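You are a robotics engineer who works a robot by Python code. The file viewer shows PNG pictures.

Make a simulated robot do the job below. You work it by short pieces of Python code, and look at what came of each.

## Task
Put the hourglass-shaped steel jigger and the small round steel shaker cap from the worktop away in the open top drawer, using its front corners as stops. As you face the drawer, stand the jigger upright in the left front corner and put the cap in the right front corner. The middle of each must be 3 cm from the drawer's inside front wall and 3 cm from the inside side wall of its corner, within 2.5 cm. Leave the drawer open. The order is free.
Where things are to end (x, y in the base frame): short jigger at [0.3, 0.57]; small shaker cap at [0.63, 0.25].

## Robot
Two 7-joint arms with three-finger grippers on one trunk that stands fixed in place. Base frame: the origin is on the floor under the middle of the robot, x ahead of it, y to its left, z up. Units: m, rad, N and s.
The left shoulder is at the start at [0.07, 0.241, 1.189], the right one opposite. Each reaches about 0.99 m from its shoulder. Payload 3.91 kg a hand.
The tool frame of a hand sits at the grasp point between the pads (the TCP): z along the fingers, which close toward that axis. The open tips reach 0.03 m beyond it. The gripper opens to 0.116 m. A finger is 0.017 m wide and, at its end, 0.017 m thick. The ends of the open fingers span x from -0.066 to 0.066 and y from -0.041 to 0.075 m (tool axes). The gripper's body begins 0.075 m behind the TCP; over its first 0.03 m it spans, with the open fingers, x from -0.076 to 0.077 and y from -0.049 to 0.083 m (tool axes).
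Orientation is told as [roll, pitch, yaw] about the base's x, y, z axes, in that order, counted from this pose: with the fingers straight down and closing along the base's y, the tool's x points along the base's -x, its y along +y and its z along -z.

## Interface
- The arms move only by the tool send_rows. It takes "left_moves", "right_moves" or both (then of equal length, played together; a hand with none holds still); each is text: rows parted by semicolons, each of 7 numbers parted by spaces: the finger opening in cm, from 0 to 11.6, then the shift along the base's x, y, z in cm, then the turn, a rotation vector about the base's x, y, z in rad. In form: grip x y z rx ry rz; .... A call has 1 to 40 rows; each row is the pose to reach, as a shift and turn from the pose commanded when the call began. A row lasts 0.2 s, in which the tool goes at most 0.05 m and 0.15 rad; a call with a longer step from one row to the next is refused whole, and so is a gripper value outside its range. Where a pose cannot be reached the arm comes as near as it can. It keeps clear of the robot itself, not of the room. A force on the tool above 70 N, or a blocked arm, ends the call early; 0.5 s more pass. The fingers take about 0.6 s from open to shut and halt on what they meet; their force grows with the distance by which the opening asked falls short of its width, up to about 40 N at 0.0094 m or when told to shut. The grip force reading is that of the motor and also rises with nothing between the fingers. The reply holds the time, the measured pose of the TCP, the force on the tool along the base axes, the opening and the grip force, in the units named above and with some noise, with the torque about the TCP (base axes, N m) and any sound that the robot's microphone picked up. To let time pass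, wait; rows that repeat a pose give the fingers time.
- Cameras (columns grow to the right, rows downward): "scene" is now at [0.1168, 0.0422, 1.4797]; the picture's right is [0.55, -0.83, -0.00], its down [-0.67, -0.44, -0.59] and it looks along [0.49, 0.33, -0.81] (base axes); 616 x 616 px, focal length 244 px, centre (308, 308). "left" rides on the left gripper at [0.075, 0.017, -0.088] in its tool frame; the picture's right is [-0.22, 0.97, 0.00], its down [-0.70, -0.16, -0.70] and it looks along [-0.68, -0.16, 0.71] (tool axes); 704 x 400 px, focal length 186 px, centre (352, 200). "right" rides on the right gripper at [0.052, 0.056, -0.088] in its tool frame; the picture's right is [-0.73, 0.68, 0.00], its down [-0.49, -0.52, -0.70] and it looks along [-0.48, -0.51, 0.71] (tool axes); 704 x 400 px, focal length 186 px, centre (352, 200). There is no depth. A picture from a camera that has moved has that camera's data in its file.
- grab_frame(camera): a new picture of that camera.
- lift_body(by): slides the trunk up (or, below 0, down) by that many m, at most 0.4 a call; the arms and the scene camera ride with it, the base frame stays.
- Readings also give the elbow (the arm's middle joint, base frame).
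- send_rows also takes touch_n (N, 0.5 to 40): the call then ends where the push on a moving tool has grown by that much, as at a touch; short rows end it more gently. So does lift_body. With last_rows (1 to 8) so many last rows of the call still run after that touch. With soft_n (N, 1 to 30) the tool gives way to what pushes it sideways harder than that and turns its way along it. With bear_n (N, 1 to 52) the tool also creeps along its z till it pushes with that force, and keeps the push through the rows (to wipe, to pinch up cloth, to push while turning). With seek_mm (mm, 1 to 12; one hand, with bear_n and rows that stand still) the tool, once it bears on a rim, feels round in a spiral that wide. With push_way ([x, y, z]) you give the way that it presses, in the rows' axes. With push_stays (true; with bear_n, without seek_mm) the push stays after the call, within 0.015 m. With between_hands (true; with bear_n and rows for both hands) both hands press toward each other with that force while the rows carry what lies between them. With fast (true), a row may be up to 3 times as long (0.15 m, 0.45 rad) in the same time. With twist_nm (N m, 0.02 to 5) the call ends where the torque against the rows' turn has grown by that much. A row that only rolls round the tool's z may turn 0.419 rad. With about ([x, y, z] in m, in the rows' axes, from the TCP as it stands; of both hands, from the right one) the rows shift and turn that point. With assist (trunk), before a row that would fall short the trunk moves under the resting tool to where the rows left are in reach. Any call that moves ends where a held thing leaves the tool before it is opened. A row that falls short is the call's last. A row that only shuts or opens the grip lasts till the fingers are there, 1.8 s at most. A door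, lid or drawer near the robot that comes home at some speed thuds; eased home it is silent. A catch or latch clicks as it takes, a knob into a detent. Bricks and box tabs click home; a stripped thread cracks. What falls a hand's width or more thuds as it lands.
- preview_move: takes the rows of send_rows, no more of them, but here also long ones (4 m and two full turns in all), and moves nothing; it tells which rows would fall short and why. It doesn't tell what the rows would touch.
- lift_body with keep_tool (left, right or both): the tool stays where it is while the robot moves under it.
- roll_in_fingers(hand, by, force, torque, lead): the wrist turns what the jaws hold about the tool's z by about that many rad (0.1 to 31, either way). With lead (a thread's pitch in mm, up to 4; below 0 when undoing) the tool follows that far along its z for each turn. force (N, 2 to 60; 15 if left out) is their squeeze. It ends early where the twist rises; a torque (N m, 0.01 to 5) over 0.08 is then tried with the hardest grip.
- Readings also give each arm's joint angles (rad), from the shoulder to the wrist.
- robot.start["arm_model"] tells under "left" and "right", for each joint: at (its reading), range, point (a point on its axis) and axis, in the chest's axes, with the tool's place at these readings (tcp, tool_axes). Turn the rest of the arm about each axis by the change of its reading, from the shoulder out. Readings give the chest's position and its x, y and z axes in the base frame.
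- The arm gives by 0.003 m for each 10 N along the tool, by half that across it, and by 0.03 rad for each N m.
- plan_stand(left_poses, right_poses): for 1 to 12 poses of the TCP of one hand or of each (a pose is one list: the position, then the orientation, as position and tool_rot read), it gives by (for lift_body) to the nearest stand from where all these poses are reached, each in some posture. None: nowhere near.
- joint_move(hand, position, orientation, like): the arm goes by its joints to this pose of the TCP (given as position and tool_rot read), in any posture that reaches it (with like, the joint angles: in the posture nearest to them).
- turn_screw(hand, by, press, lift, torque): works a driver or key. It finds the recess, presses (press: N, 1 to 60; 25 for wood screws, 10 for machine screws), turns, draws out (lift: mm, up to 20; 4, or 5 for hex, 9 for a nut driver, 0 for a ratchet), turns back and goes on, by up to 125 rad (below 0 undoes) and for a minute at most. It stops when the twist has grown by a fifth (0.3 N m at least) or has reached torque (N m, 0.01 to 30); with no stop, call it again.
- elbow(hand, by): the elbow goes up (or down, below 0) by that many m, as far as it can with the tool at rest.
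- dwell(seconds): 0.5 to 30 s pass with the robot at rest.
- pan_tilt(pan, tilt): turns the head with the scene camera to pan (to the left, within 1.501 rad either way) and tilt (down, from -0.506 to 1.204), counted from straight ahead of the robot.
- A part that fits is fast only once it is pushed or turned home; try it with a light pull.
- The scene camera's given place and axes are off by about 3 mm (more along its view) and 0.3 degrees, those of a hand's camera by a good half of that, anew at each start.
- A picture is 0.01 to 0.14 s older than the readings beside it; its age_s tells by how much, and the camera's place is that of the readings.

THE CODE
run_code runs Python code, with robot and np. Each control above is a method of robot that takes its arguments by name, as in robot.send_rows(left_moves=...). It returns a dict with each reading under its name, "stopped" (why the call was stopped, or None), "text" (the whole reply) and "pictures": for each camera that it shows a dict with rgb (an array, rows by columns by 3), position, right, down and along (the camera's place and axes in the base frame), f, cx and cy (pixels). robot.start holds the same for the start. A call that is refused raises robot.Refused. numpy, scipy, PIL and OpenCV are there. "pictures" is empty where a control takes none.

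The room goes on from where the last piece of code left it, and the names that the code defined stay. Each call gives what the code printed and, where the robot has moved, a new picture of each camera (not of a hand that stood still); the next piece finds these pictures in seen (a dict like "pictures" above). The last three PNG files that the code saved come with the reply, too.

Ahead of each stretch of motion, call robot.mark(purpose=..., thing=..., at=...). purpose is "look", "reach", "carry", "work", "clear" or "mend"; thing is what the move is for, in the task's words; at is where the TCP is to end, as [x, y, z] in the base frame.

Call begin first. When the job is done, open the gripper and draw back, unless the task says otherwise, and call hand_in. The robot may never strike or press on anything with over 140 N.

Request:
begin()

```text
The code runs in /workdir/runs/start0.
time: 0.0
left_position: [0.4884, 0.5178, 1.1431]
left_tool_rot: [0.001, 0.001, 0.001]
left_contact_force: [0.2, -0.1, 0.2]
left_moment: [0.02, 0.01, -0.03]
left_opening: 0.1162
left_gripper_force: 0.2
left_joint angles: [2.768, 0.002, -0.714, 1.782, 0.628, -1.276, -0.454]
left_elbow: [0.2276, 0.2626, 1.5219]
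right_position: [0.4327, 0.0501, 1.1569]
right_tool_rot: [0.001, 0.001, -0.001]
right_contact_force: [0.5, 0.6, 0.4]
right_moment: [-0.01, 0.01, -0.01]
right_opening: 0.116
right_gripper_force: 0.1
right_joint angles: [2.258, 0.339, 1.389, 1.881, 1.667, 1.745, -2.236]
right_elbow: [0.354, -0.3348, 1.4111]
trunk travel left (down, up): [-0.726, 0.114]
chest position: [0.0034, 0.0005, 1.1885]
chest axes: [[1.0, 0.0002, -0.0035], [-0.0002, 1.0, -0.0011], [0.0035, 0.0011, 1.0]]
head pan, tilt: [0.585, 0.932]
at 0 s; pictures: scene, right, left
```

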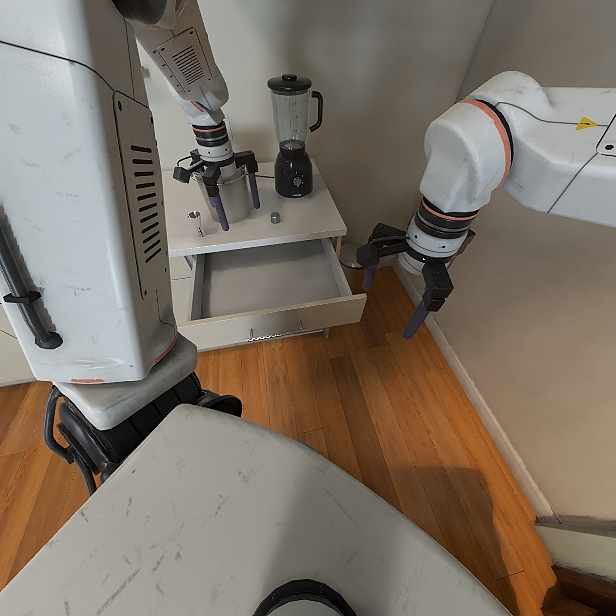

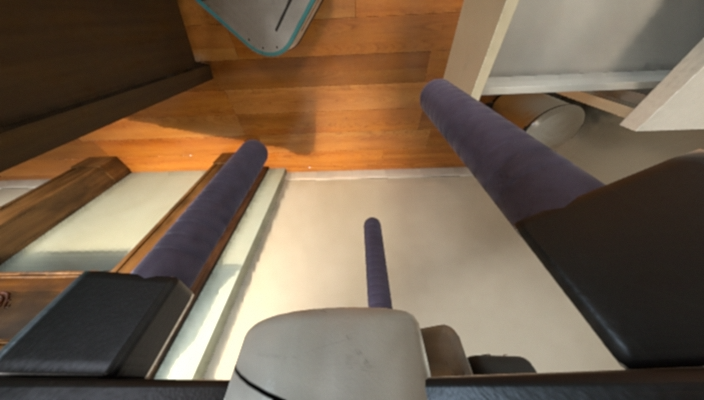

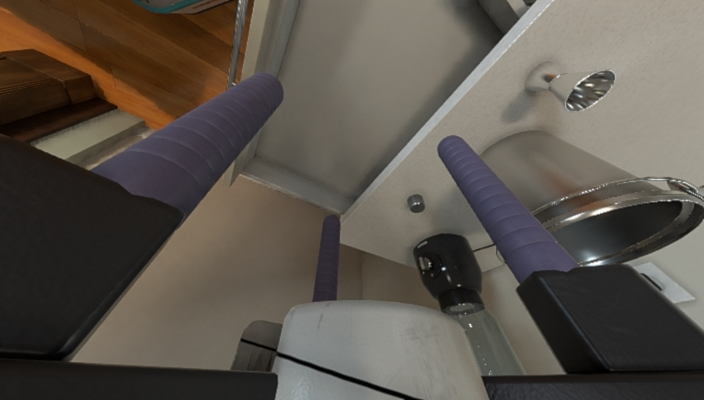

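```python
import numpy as np, cv2
from PIL import Image
S=robot.start
print(S.keys())
for k,p in S['pictures'].items():
    print(k,{a:(b if a!='rgb' else b.shape) for a,b in p.items()})
print(S['arm_model'])
def crop(p,x0,y0,x1,y1,s,name,grid=True):
    im=cv2.resize(np.ascontiguousarray(p['rgb'][y0:y1,x0:x1]),None,fx=s,fy=s,interpolation=cv2.INTER_CUBIC)
    if grid:
        st=10 if s>=6 else 20
        for x in range((x0//st+1)*st,x1,st):
            X=int((x-x0+.5)*s); cv2.line(im,(X,0),(X,8),(255,255,0),1); cv2.putText(im,str(x),(X-12,20),0,0.35,(255,255,0),1)
        for y in range((y0//st+1)*st,y1,st):
            Y=int((y-y0+.5)*s); cv2.line(im,(0,Y),(8,Y),(255,255,0),1); cv2.putText(im,str(y),(10,Y+4),0,0.35,(255,255,0),1)
    Image.fromarray(im).save(name)
P0=S['pictures']
crop(P0['scene'],160,160,380,360,5,'a.png')
crop(P0['left'],380,0,704,260,4,'b.png')
crop(P0['left'],200,0,460,260,4,'c.png')
```

```text
dict_keys(['stopped', 'text', 'time', 'left_position', 'left_tool_rot', 'left_contact_force', 'left_moment', 'left_opening', 'left_gripper_force', 'left_joint angles', 'left_elbow', 'right_position', 'right_tool_rot', 'right_contact_force', 'right_moment', 'right_opening', 'right_gripper_force', 'right_joint angles', 'right_elbow', 'trunk travel left (down, up)', 'chest position', 'chest axes', 'head pan, tilt', 'pictures', 'arm_model'])
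scene {'position': array([0.1168, 0.0422, 1.4797]), 'right': array([ 0.5518, -0.834 , -0.001 ]), 'down': array([-0.6717, -0.4436, -0.5933]), 'along': array([ 0.4944,  0.3281, -0.805 ]), 'f': 244.5, 'cx': 308.0, 'cy': 308.0, 'age_s': 0.022, 'rgb': (616, 616, 3)}
right {'position': array([0.3796, 0.1068, 1.2459]), 'right': array([ 0.7319,  0.6815, -0.0016]), 'down': array([ 0.4887, -0.5233,  0.6981]), 'along': array([ 0.4749, -0.5117, -0.7161]), 'f': 185.9, 'cx': 352.0, 'cy': 200.0, 'age_s': 0.027, 'rgb': (400, 704, 3)}
left {'position': array([0.4132, 0.5347, 1.2312]), 'right': array([ 2.225e-01,  9.750e-01, -8.000e-04]), 'down': array([ 0.6948, -0.158 ,  0.7016]), 'along': array([ 0.6839, -0.1566, -0.7126]), 'f': 185.9, 'cx': 352.0, 'cy': 200.0, 'age_s': 0.017, 'rgb': (400, 704, 3)}
{'left': {'at': [2.76739, 0.00227, -0.71314, 1.78163, 0.62902, -1.27549, -0.45361], 'range': [[-1.15192, 2.96706], [-0.40143, 2.56563], [-2.56563, 2.56563], [0.03491, 2.51327], [-2.86234, 2.86234], [-2.86234, 2.86234], [-3.00197, 3.00197]], 'point': [[0.0658, 0.1638, 0.0008], [0.0658, 0.2397, 0.0009], [0.106, 0.2398, 0.1044], [0.2228, 0.2615, 0.3369], [0.3156, 0.3458, 0.3069], [0.4781, 0.5154, 0.184], [0.4785, 0.5154, 0.129]], 'axis': [[0.0, -1.0, -0.0011], [-0.9321, -0.0004, 0.3623], [-0.3623, -0.0012, -0.9321], [-0.6104, 0.7561, 0.2362], [-0.6131, -0.6397, 0.4636], [0.3763, -0.779, 0.5016], [-0.0065, -0.0013, 1.0]], 'slides': [False, False, False, False, False, False, False], 'tcp': [0.4796, 0.5157, -0.041], 'tool_axes': [[-1.0, -0.0001, -0.0065], [-0.0001, 1.0, 0.0013], [0.0065, 0.0013, -1.0]]}, 'right': {'at': [2.25776, 0.33894, 1.38858, 1.88199, 1.66749, 1.74533, -2.23577], 'range': [[-1.15192, 2.96706], [-0.40143, 2.56563], [-2.56563, 2.56563], [0.03491, 2.51327], [-2.86234, 2.86234], [-2.86234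, 2.86234], [-3.00197, 3.00197]], 'point': [[0.0658, -0.1664, 0.0004], [0.0658, -0.2423, 0.0003], [0.1465, -0.2793, 0.067], [0.3469, -0.3354, 0.2248], [0.3889, -0.2136, 0.2294], [0.4226, 0.0475, 0.1982], [0.4229, 0.0476, 0.1432]], 'axis': [[0.0, -1.0, -0.0011], [0.6369, 0.0008, -0.771], [0.7271, -0.3331, 0.6003], [-0.5798, 0.1701, 0.7968], [0.1272, 0.9849, -0.1177], [-0.6785, 0.5353, -0.5031], [0.0055, 0.0016, -1.0]], 'slides': [False, False, False, False, False, False, False], 'tcp': [0.4239, 0.0479, -0.0268], 'tool_axes': [[-1.0, 0.0004, -0.0055], [0.0004, 1.0, 0.0016], [0.0055, 0.0016, -1.0]]}}
at 0 s; pictures: a.png, b.png, c.png
```

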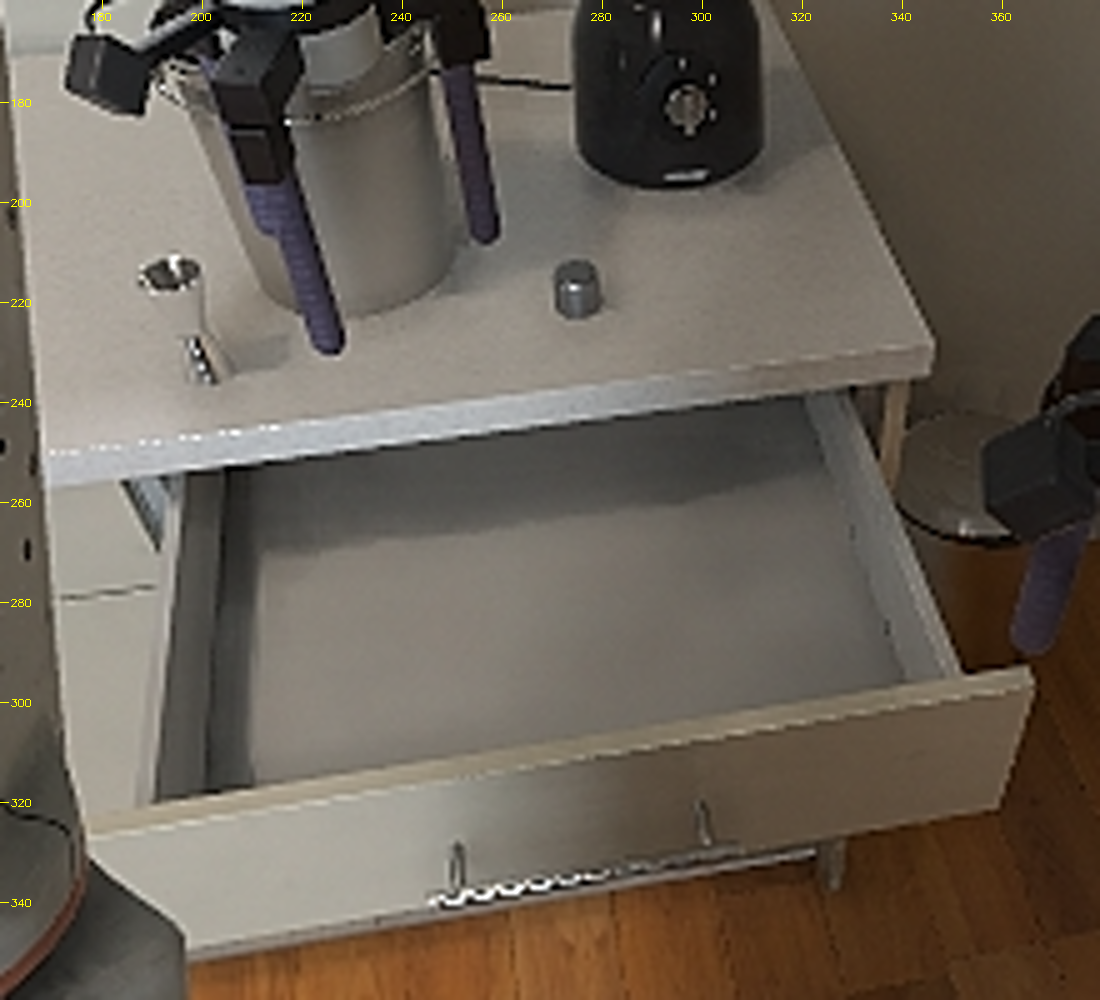

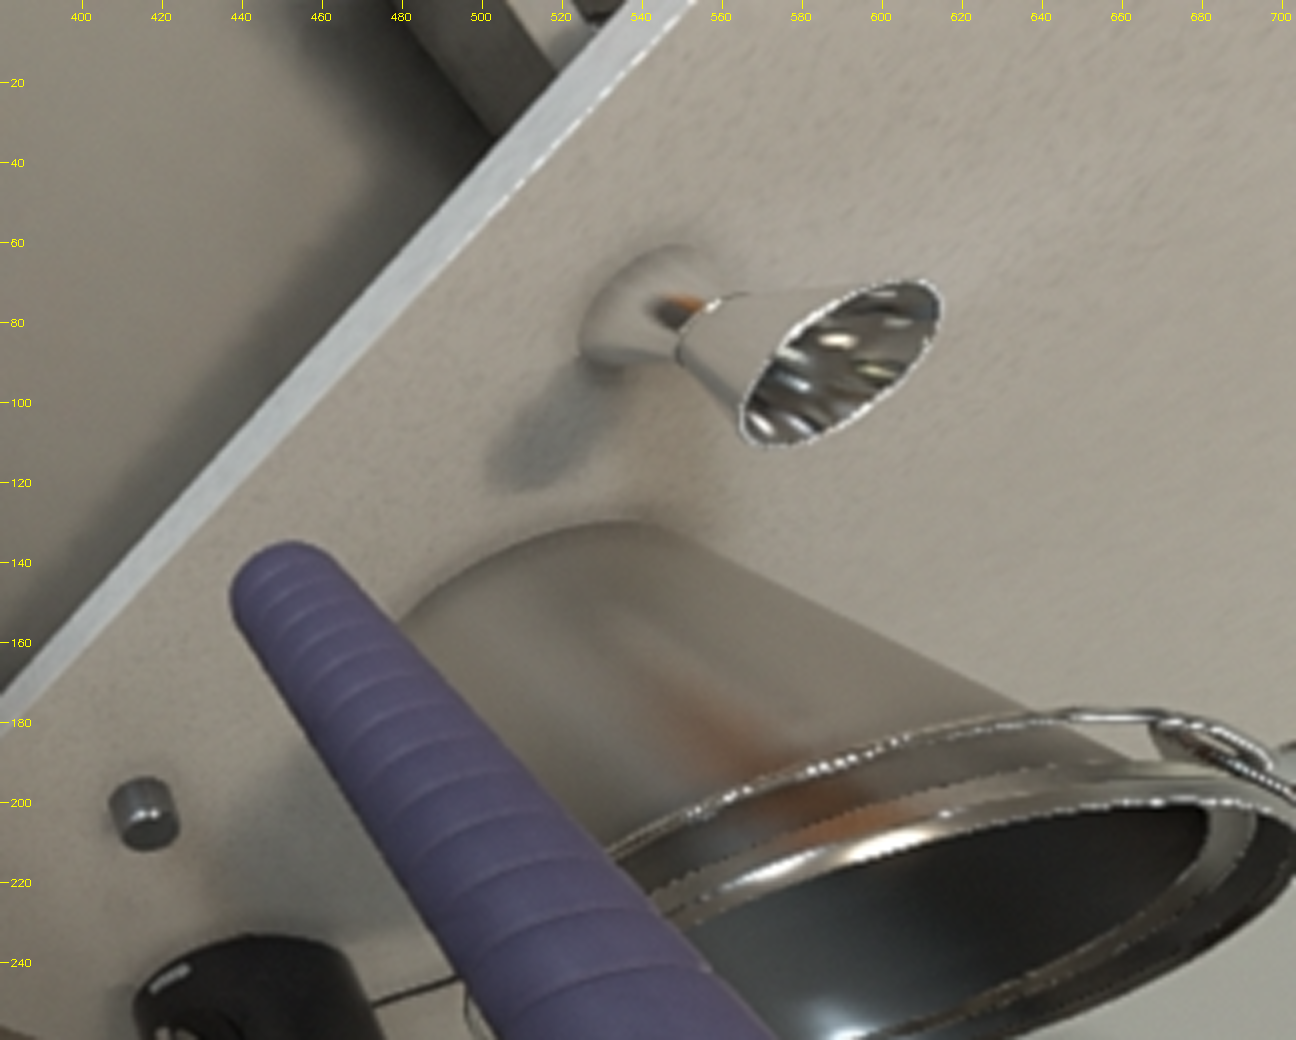

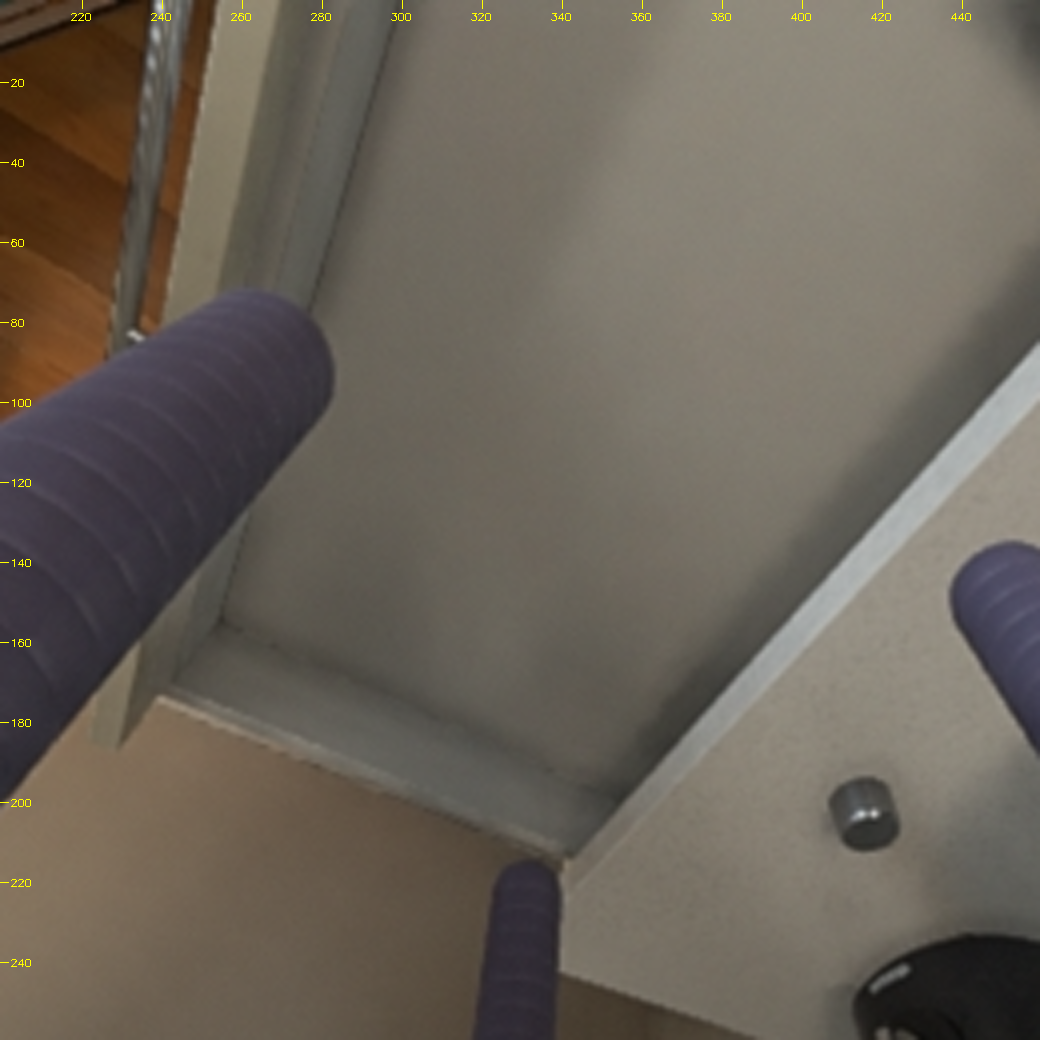

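```python
def ray(p,u,v):
    d=p['along']+p['right']*(u-p['cx'])/p['f']+p['down']*(v-p['cy'])/p['f']
    return np.array(p['position']),d/np.linalg.norm(d)
def tri(*obs):
    A=np.zeros((3,3));b=np.zeros(3);R=[]
    for p,u,v in obs:
        o,d=ray(p,u,v);M=np.eye(3)-np.outer(d,d);A+=M;b+=M@o;R.append((o,M))
    x=np.linalg.solve(A,b)
    return x.round(4),[round(float(np.linalg.norm(M@(x-o))),4) for o,M in R]
def onz(p,u,v,z):
    o,d=ray(p,u,v);return (o+d*(z-o[2])/d[2]).round(4)
def proj(p,X):
    d=np.array(X)-p['position'];z=d@p['along']
    return np.stack([p['cx']+p['f']*(d@p['right'])/z,p['cy']+p['f']*(d@p['down'])/z],-1)
sc,le,ri=P0['scene'],P0['left'],P0['right']
print('jig top',tri((sc,193.7,214),(le,589.5,90)))
print('cap',tri((sc,275,217.3),(le,415.5,203)))
print('front panel R top',tri((sc,365.5,293.3),(le,229,186)))
print('worktop corner',tri((sc,346,227.5),(ri,621,125)))
print('side top/front',tri((sc,352,294.5),(le,239.5,174)))
def avg(cam,n=8):
    ps=[robot.grab_frame(camera=cam)['pictures'][cam] for i in range(n)]
    p=dict(ps[0]);p['rgb']=np.mean([q['rgb'] for q in ps],0).astype(np.uint8)
    for k in ['position','right','down','along']: p[k]=np.mean([q[k] for q in ps],0)
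    return p
sc,le,ri=avg('scene'),avg('left'),avg('right')
print(sc['position'],le['position'])
crop(ri,420,0,704,170,4,'a.png')
crop(sc,175,195,295,255,10,'b.png')
crop(sc,170,230,380,350,6,'c.png')
```

```text
jig top (array([0.5235, 0.771 , 1.0064]), [0.0009, 0.0009])
cap (array([0.7431, 0.609 , 0.9317]), [0.0005, 0.0005])
front panel R top (array([0.6389, 0.1668, 0.875 ]), [0.0001, 0.0001])
worktop corner (array([1.0647, 0.4537, 0.7458]), [0.01, 0.01])
side top/front (array([0.62  , 0.2041, 0.8622]), [0.0008, 0.0008])
[0.1168 0.0422 1.4797] [0.4132 0.5347 1.2312]
at 0 s; pictures: a.png, b.png, c.png
```

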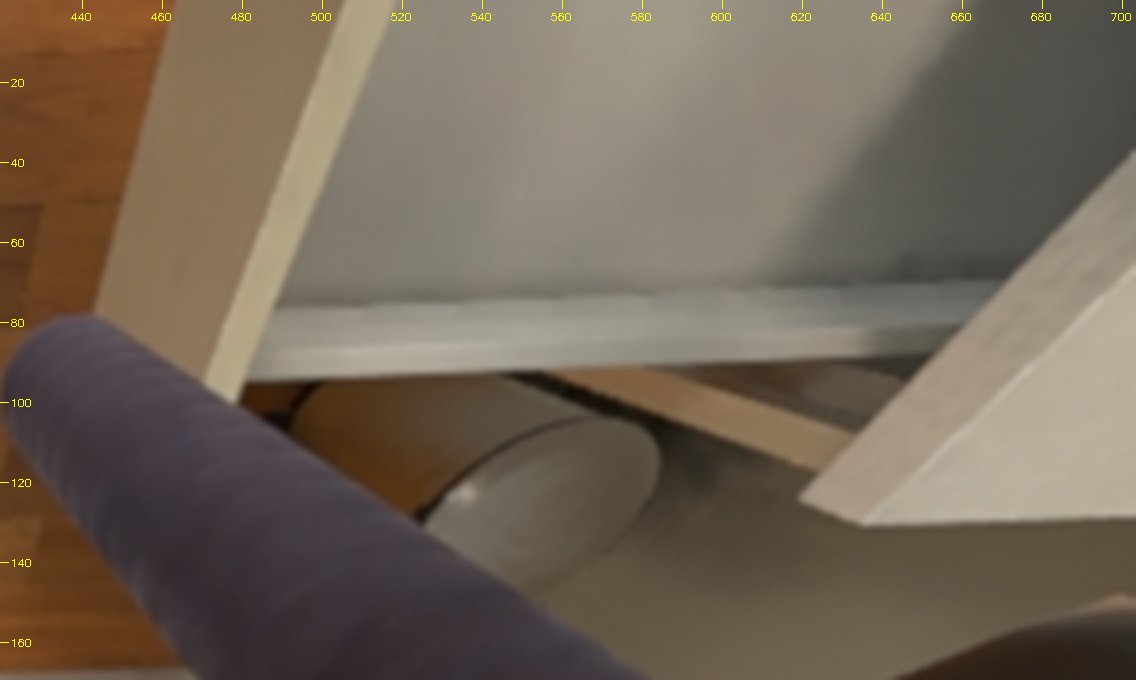

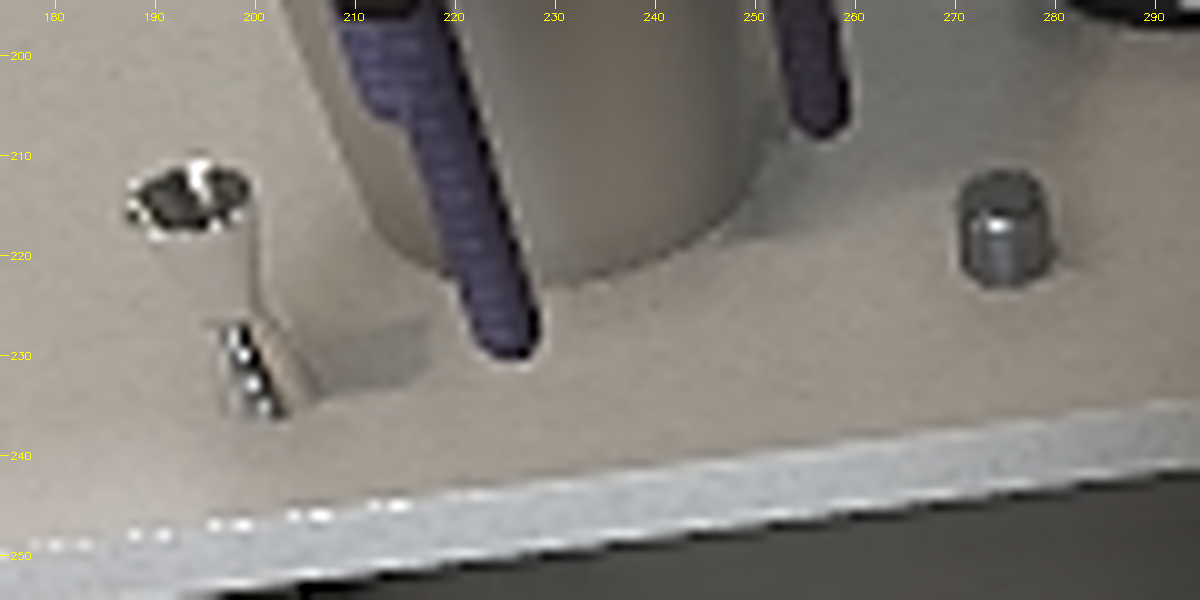

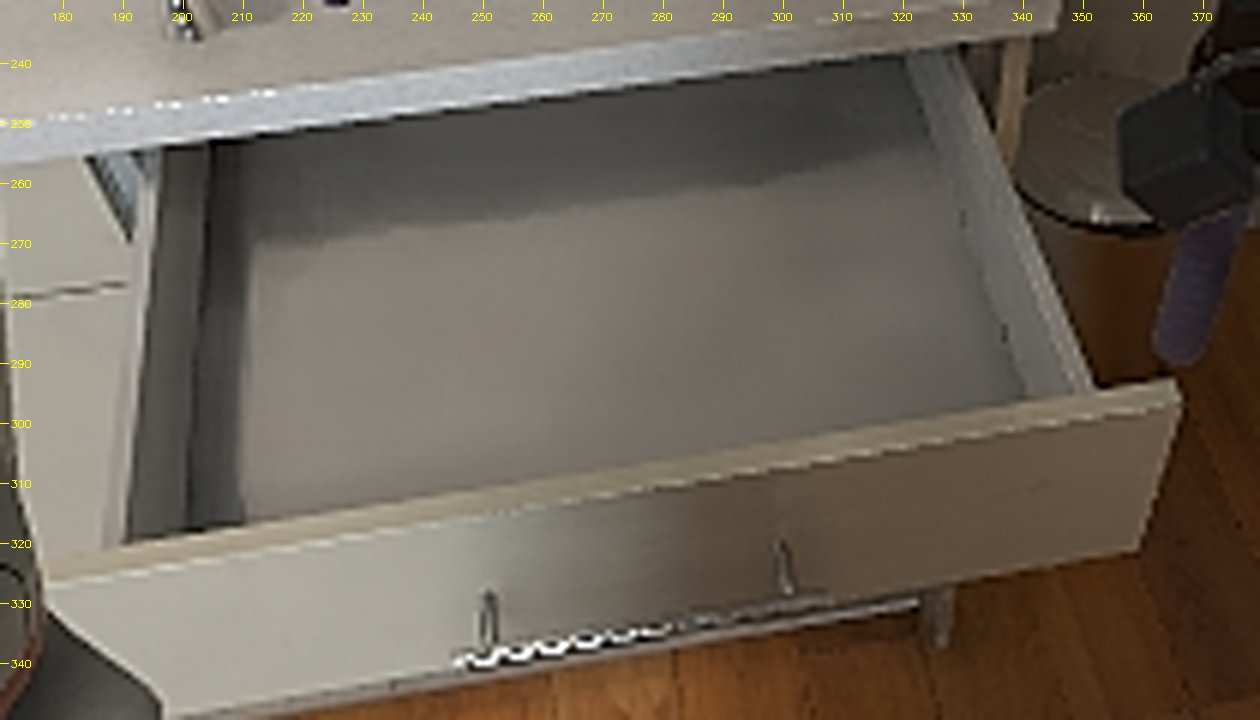

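```python
print('worktop corner',tri((sc,346,227.5),(ri,636,130.3)))
print('worktop corner low',tri((sc,345.5,234.3),(ri,619.5,123.7)))
print('worktop edge',onz(sc,346,227.5,.92),onz(sc,180,249,.92),onz(le,553,0,.92),onz(le,380,183.5,.92),onz(ri,703,66,.92))
print('panel top outer',onz(sc,366.5,296,.875),onz(sc,178,327,.875),onz(le,253.5,0,.875),onz(le,240.5,80,.875),onz(ri,505.5,0,.875),onz(ri,470.5,95,.875))
print('panel top inner',onz(sc,365,292.5,.875),onz(sc,177,322.5,.875),onz(le,269,0,.875),onz(le,254,70,.875),onz(ri,518,0,.875),onz(ri,479,99,.875))
crop(le,220,0,320,100,10,'a.png')
crop(le,210,120,320,220,10,'b.png')
crop(le,515,50,625,125,10,'c.png')
```

```text
worktop corner (array([0.9305, 0.3912, 0.8617]), [0.0011, 0.0011])
worktop corner low (array([0.9181, 0.3844, 0.8379]), [0.0003, 0.0003])
worktop edge [0.8523 0.3584 0.92  ] [0.4279 0.78   0.92  ] [0.4507 0.761  0.92  ] [0.6765 0.5364 0.92  ] [0.7807 0.414  0.92  ]
panel top outer [0.6306 0.1593 0.875 ] [0.2226 0.5662 0.875 ] [0.3691 0.4125 0.875 ] [0.4444 0.3392 0.875 ] [0.5194 0.2619 0.875 ] [0.6017 0.1796 0.875 ]
panel top inner [0.6411 0.1697 0.875 ] [0.2312 0.5814 0.875 ] [0.3736 0.4323 0.875 ] [0.4371 0.3688 0.875 ] [0.5318 0.2734 0.875 ] [0.6196 0.1874 0.875 ]
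at 0 s; pictures: a.png, b.png, c.png
```

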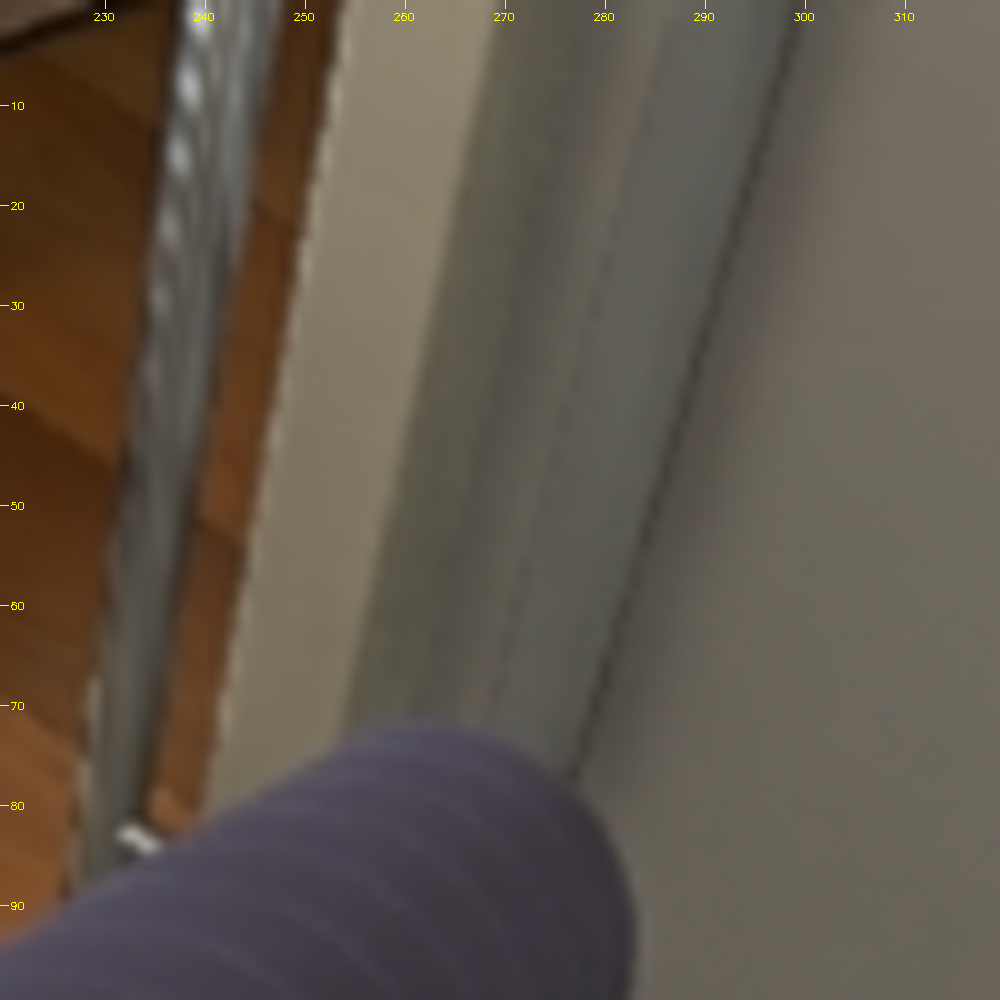

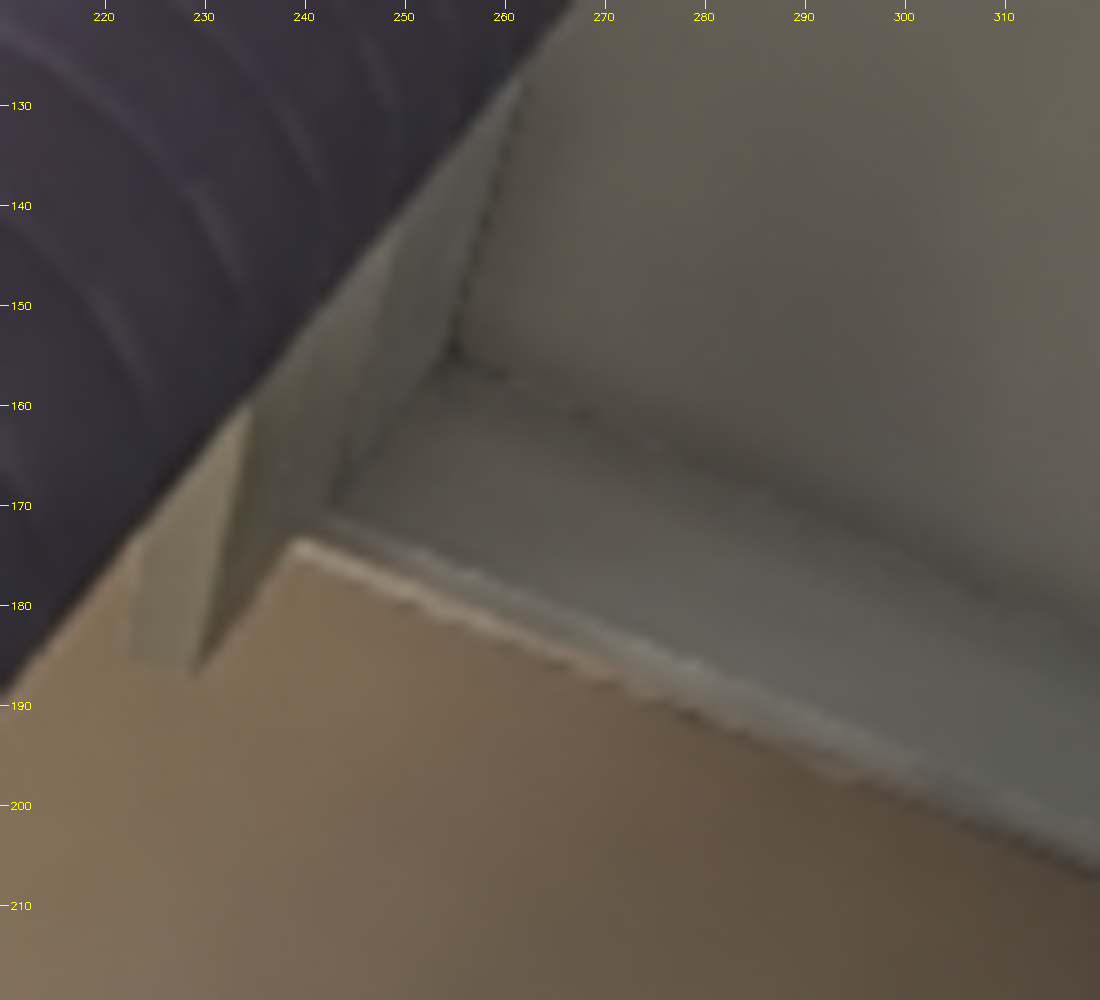

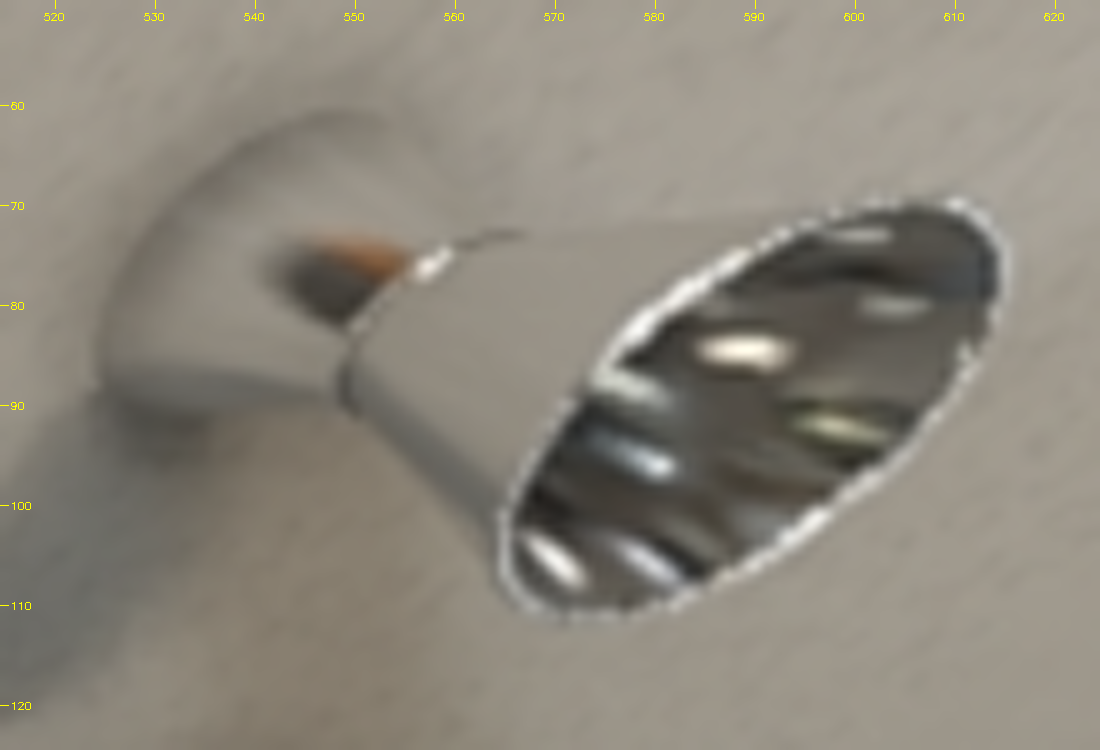

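```python
from scipy.optimize import least_squares
def fitc(p,pts,z):
    X=np.array([onz(p,u,v,z)[:2] for u,v in pts])
    r=least_squares(lambda a:np.linalg.norm(X-a[:2],axis=1)-a[2],[*X.mean(0),.02])
    return r.x.round(4),np.abs(r.fun).max().round(4)
top=[(565,103),(567,109),(574,111),(585,108.5),(596,101.5),(606,93),(613,83),(615,76),(610,70),(600,70.3),(589,75),(578,82.5),(570,92)]
for z in (1.0,1.006,1.012): print('top',z,fitc(le,top,z))
bot=[(524.5,86),(526,78),(531,70),(538,64),(546,61),(553,61.5),(527,90.5)]
for z in (.91,.915,.92,.925): print('bot',z,fitc(le,bot,z))
wa=[(549.5,90.5),(548.7,86),(551,81),(557,76),(562,73.5),(567,73)]
for z in (.95,.955,.96,.965): print('waist',z,fitc(le,wa,z))
U=np.array([1,1,0])/2**.5;V=np.array([-1,1,0])/2**.5
def uv(X): X=np.array(X); return np.array([X@U,X@V,X[2]]).round(4)
def xyz(u,v,z): return U*u+V*v+np.array([0,0,z])
print('targets',uv([.3,.57,0]),uv([.63,.25,0]))
for z in (.76,.77,.78,.79,.80):
    print(z,'R floor corner',uv(onz(le,255,155,z)),'front floor',uv(onz(le,299,0,z)),uv(onz(le,277,76,z)),'R floor side sc',uv(onz(sc,340.5,295,z)),uv(onz(sc,321,240,z)),'ri',uv(onz(ri,560,74,z)),'L floor sc',uv(onz(sc,201,316,z)),uv(onz(sc,204.5,254,z)),'le',uv(onz(le,478,0,z)),uv(onz(le,503,33,z)))
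for z in (.83,.84,.85,.86):
    print(z,'R top corner',uv(onz(le,242.5,170.5,z)),'front top in',uv(onz(le,287,0,z)),uv(onz(le,269,70,z)),'R top side sc',uv(onz(sc,349,294,z)),uv(onz(sc,326.5,238,z)),'ri',uv(onz(ri,560,84.5,z)),'L top sc',uv(onz(sc,190.5,318,z)),uv(onz(sc,197,255,z)),'le',uv(onz(le,506,0,z)),uv(onz(le,518.5,18,z)))
print('bucket bottom',fitc(le,[(480,155),(492,144),(510,134),(530,130),(545,131)],.92),fitc(sc,[(212,217),(218,222),(231,223),(241,220),(249,214)],.92))
for z in (1.08,1.1,1.12): print('bucket top',z,fitc(le,[(550,235),(590,217),(630,204),(670,199),(695,203),(700,220),(660,247),(630,258)],z))
crop(le,395,180,440,225,20,'a.png')
crop(le,440,0,570,70,8,'b.png')
crop(sc,140,60,340,240,5,'c.png')
```

```text
top 1.0 (array([0.5289, 0.777 , 0.0206]), np.float64(0.0005))
top 1.006 (array([0.5259, 0.7707, 0.02  ]), np.float64(0.0005))
top 1.012 (array([0.5229, 0.7644, 0.0195]), np.float64(0.0005))
bot 0.91 (array([0.5347, 0.7883, 0.0189]), np.float64(0.0005))
bot 0.915 (array([0.5328, 0.7843, 0.0186]), np.float64(0.0005))
bot 0.92 (array([0.5309, 0.7804, 0.0183]), np.float64(0.0005))
bot 0.925 (array([0.529 , 0.7764, 0.018 ]), np.float64(0.0005))
waist 0.95 (array([0.5326, 0.784 , 0.0105]), np.float64(0.0005))
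waist 0.955 (array([0.5306, 0.7796, 0.0104]), np.float64(0.0005))
waist 0.96 (array([0.5284, 0.7751, 0.0101]), np.float64(0.0005))
waist 0.965 (array([0.5263, 0.7707, 0.01  ]), np.float64(0.0004))
targets [0.6152 0.1909 0.    ] [ 0.6223 -0.2687  0.    ]
0.76 R floor corner [ 0.5844 -0.3019  0.76  ] front floor [0.5813 0.0547 0.76  ] [ 0.5817 -0.0765  0.76  ] R floor side sc [ 0.6679 -0.2913  0.76  ] [ 1.0011 -0.294   0.76  ] ri [ 0.7963 -0.2959  0.76  ] L floor sc [0.6742 0.2237 0.76  ] [1.0102 0.2268 0.76  ] le [0.8431 0.2191 0.76  ] [0.9226 0.2191 0.76  ]
0.77 R floor corner [ 0.5862 -0.2937  0.77  ] front floor [0.5832 0.0553 0.77  ] [ 0.5836 -0.073   0.77  ] R floor side sc [ 0.6601 -0.288   0.77  ] [ 0.9887 -0.2907  0.77  ] ri [ 0.7869 -0.2938  0.77  ] L floor sc [0.6664 0.2199 0.77  ] [0.9977 0.2229 0.77  ] le [0.8394 0.2163 0.77  ] [0.9173 0.2162 0.77  ]
0.78 R floor corner [ 0.588  -0.2855  0.78  ] front floor [0.5851 0.056  0.78  ] [ 0.5854 -0.0697  0.78  ] R floor side sc [ 0.6524 -0.2847  0.78  ] [ 0.9764 -0.2873  0.78  ] ri [ 0.7777 -0.2916  0.78  ] L floor sc [0.6585 0.216  0.78  ] [0.9854 0.219  0.78  ] le [0.8357 0.2135 0.78  ] [0.912  0.2133 0.78  ]
0.79 R floor corner [ 0.5898 -0.2773  0.79  ] front floor [0.587  0.0566 0.79  ] [ 0.5873 -0.0662  0.79  ] R floor side sc [ 0.6447 -0.2814  0.79  ] [ 0.9641 -0.284   0.79  ] ri [ 0.7683 -0.2895  0.79  ] L floor sc [0.6508 0.2122 0.79  ] [0.9728 0.2151 0.79  ] le [0.8321 0.2106 0.79  ] [0.9067 0.2106 0.79  ]
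0.8 R floor corner [ 0.5916 -0.2691  0.8   ] front floor [0.5889 0.0573 0.8   ] [ 0.5892 -0.0626  0.8   ] R floor side sc [ 0.637 -0.278  0.8  ] [ 0.9518 -0.2806  0.8   ] ri [ 0.7591 -0.2874  0.8   ] L floor sc [0.643  0.2084 0.8   ] [0.9603 0.2112 0.8   ] le [0.8284 0.2078 0.8   ] [0.9013 0.2077 0.8   ]
0.83 R top corner [ 0.5795 -0.3097  0.83  ] front top in [0.5795 0.0499 0.83  ] [ 0.58   -0.0509  0.83  ] R top side sc [ 0.6123 -0.298   0.83  ] [ 0.9228 -0.2961  0.83  ] ri [ 0.7439 -0.2987  0.83  ] L top sc [0.6183 0.2294 0.83  ] [0.9228 0.2282 0.83  ] le [0.8523 0.2213 0.83  ] [0.888  0.2213 0.83  ]
0.84 R top corner [ 0.5819 -0.2999  0.84  ] front top in [0.5819 0.0508 0.84  ] [ 0.5822 -0.0475  0.84  ] R top side sc [ 0.6046 -0.2943  0.84  ] [ 0.9103 -0.2923  0.84  ] ri [ 0.7343 -0.2961  0.84  ] L top sc [0.6104 0.2251 0.84  ] [0.9103 0.2239 0.84  ] le [0.8478 0.2179 0.84  ] [0.8825 0.2179 0.84  ]
0.85 R top corner [ 0.5841 -0.29    0.85  ] front top in [0.5841 0.0517 0.85  ] [ 0.5845 -0.0441  0.85  ] R top side sc [ 0.5968 -0.2905  0.85  ] [ 0.8978 -0.2886  0.85  ] ri [ 0.7246 -0.2936  0.85  ] L top sc [0.6027 0.2207 0.85  ] [0.898  0.2196 0.85  ] le [0.8432 0.2145 0.85  ] [0.8771 0.2145 0.85  ]
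0.86 R top corner [ 0.5863 -0.2802  0.86  ] front top in [0.5863 0.0526 0.86  ] [ 0.5868 -0.0407  0.86  ] R top side sc [ 0.5892 -0.2867  0.86  ] [ 0.8854 -0.2849  0.86  ] ri [ 0.715 -0.291  0.86 ] L top sc [0.5949 0.2163 0.86  ] [0.8854 0.2152 0.86  ] le [0.8386 0.2111 0.86  ] [0.8717 0.2112 0.86  ]
bucket bottom (array([0.6835, 0.7902, 0.07  ]), np.float64(0.0012)) (array([0.6893, 0.793 , 0.0764]), np.float64(0.0013))
bucket top 1.08 (array([0.733 , 0.8398, 0.0966]), np.float64(0.0029))
bucket top 1.1 (array([0.6906, 0.7994, 0.0838]), np.float64(0.0025))
bucket top 1.12 (array([0.6483, 0.7591, 0.071 ]), np.float64(0.0021))
at 0 s; pictures: a.png, b.png, c.png
```

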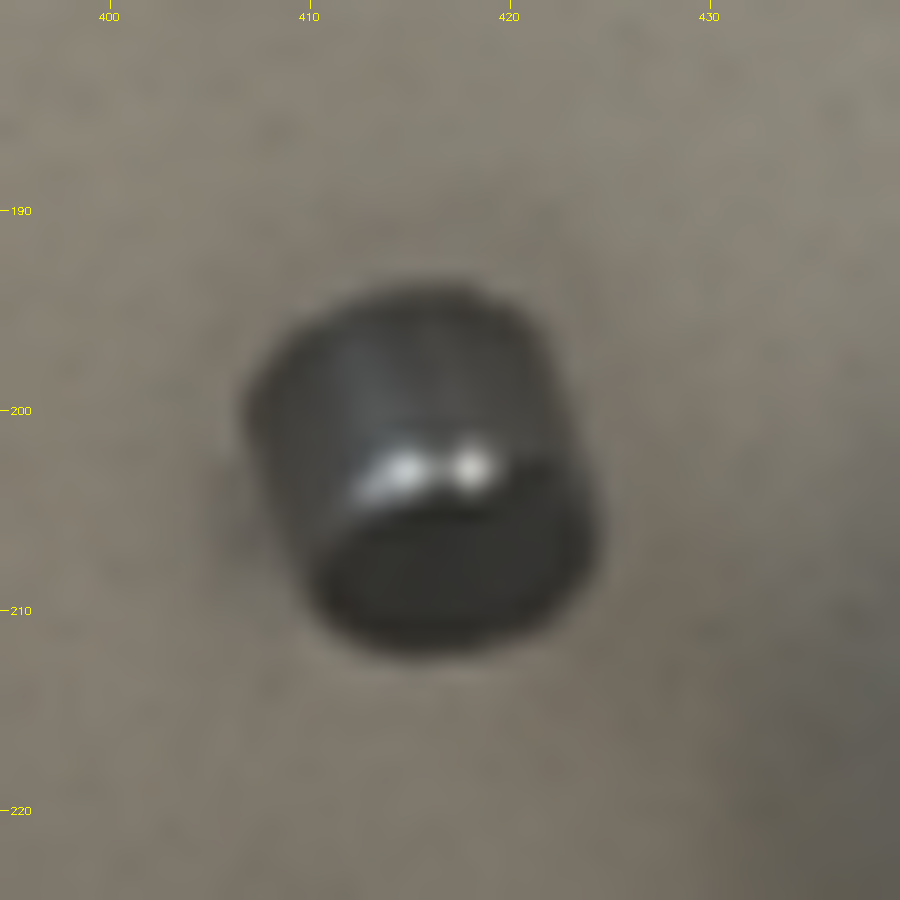

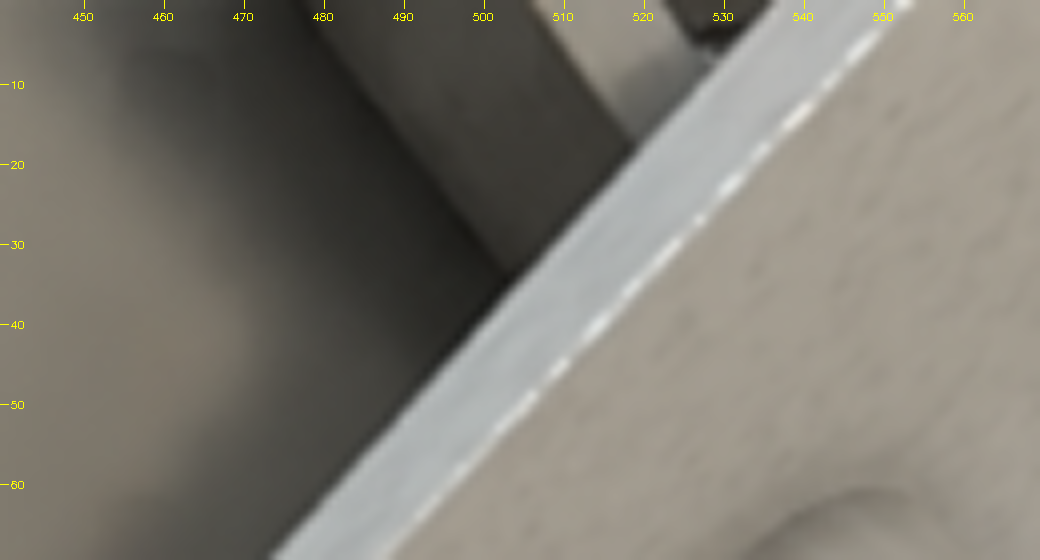

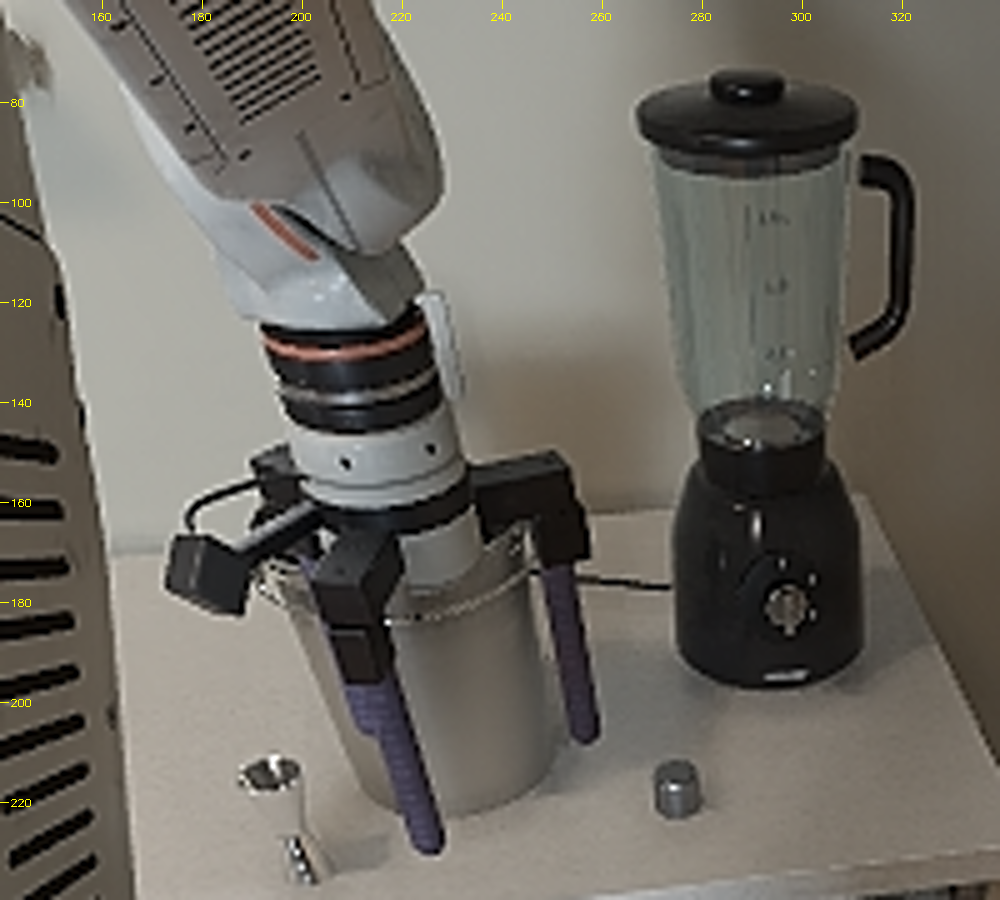

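```python
from scipy.spatial.transform import Rotation as Rot
def overlay(p,x0,y0,x1,y1,s,name,lines):
    crop(p,x0,y0,x1,y1,s,name)
    im=np.array(Image.open(name))
    for L,c in lines:
        L=np.array(L,float)
        if len(L)==2: L=np.linspace(L[0],L[1],40)
        ok=(L-p['position'])@p['along']>0.01
        q=(proj(p,L[ok])-[x0,y0]+.5)*s
        if len(q)>1: cv2.polylines(im,[np.round(q).astype(np.int32)],False,c,1,cv2.LINE_AA)
    Image.fromarray(im).save(name)
def circ(x,y,z,r): 
    t=np.linspace(0,2*np.pi,60);return np.stack([x+r*np.cos(t),y+r*np.sin(t),z+0*t],1)
def handlines(T,yaw=0):
    Ls=[]
    for a in np.radians([90,210,330])+yaw:
        e=np.array([np.cos(a),np.sin(a),0]);Z=np.array([0,0,1])
        Ls.append(([T+e*.0665-Z*.03,T+e*.0665+Z*.075],(0,255,0)))
        for h,c in ((.075,(255,0,0)),(.105,(0,255,255)),(.135,(255,255,0))):
            Ls.append(([T+Z*h,T+e*.083+Z*h],c))
    return Ls
TL=np.array(S['left_position']);TR=np.array(S['right_position'])
overlay(sc,160,115,280,235,8,'a.png',handlines(TL)+[(circ(*le['position'],.003),(255,0,255))])
overlay(sc,345,195,495,345,7,'b.png',handlines(TR)+[(circ(*ri['position'],.003),(255,0,255))])
overlay(le,470,110,704,290,5,'c.png',[(circ(.688,.796,1.102,r),c) for r,c in((.083,(255,0,0)),(.095,(0,255,0)),(.105,(0,255,255)))])
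print('blender',fitc(sc,[(275,188),(280,194),(292,197.5),(305,195),(312,188)],.92), fitc(le,[(413.5,250),(420,241),(432,235),(445,233),(458,235),(466,241)],.92))
for z in (.92,.925): print('cap bot',fitc(le,[(406.8,200),(408.5,196.8),(412,194.6),(416,193.7),(420,194.7),(422,197)],z))
for z in (.945,.95): print('cap top',fitc(le,[(410,209),(412,211.4),(416,212.5),(420,211.6),(423.5,209),(424.5,206)],z))
```

```text
blender (array([0.9835, 0.693 , 0.0822]), np.float64(0.0023)) (array([0.9759, 0.6851, 0.0775]), np.float64(0.0022))
cap bot (array([0.7418, 0.6092, 0.0174]), np.float64(0.0002))
cap bot (array([0.7365, 0.608 , 0.0171]), np.float64(0.0002))
cap top (array([0.7444, 0.6097, 0.0158]), np.float64(0.0005))
cap top (array([0.7387, 0.6084, 0.0155]), np.float64(0.0005))
at 0 s; pictures: a.png, b.png, c.png
```

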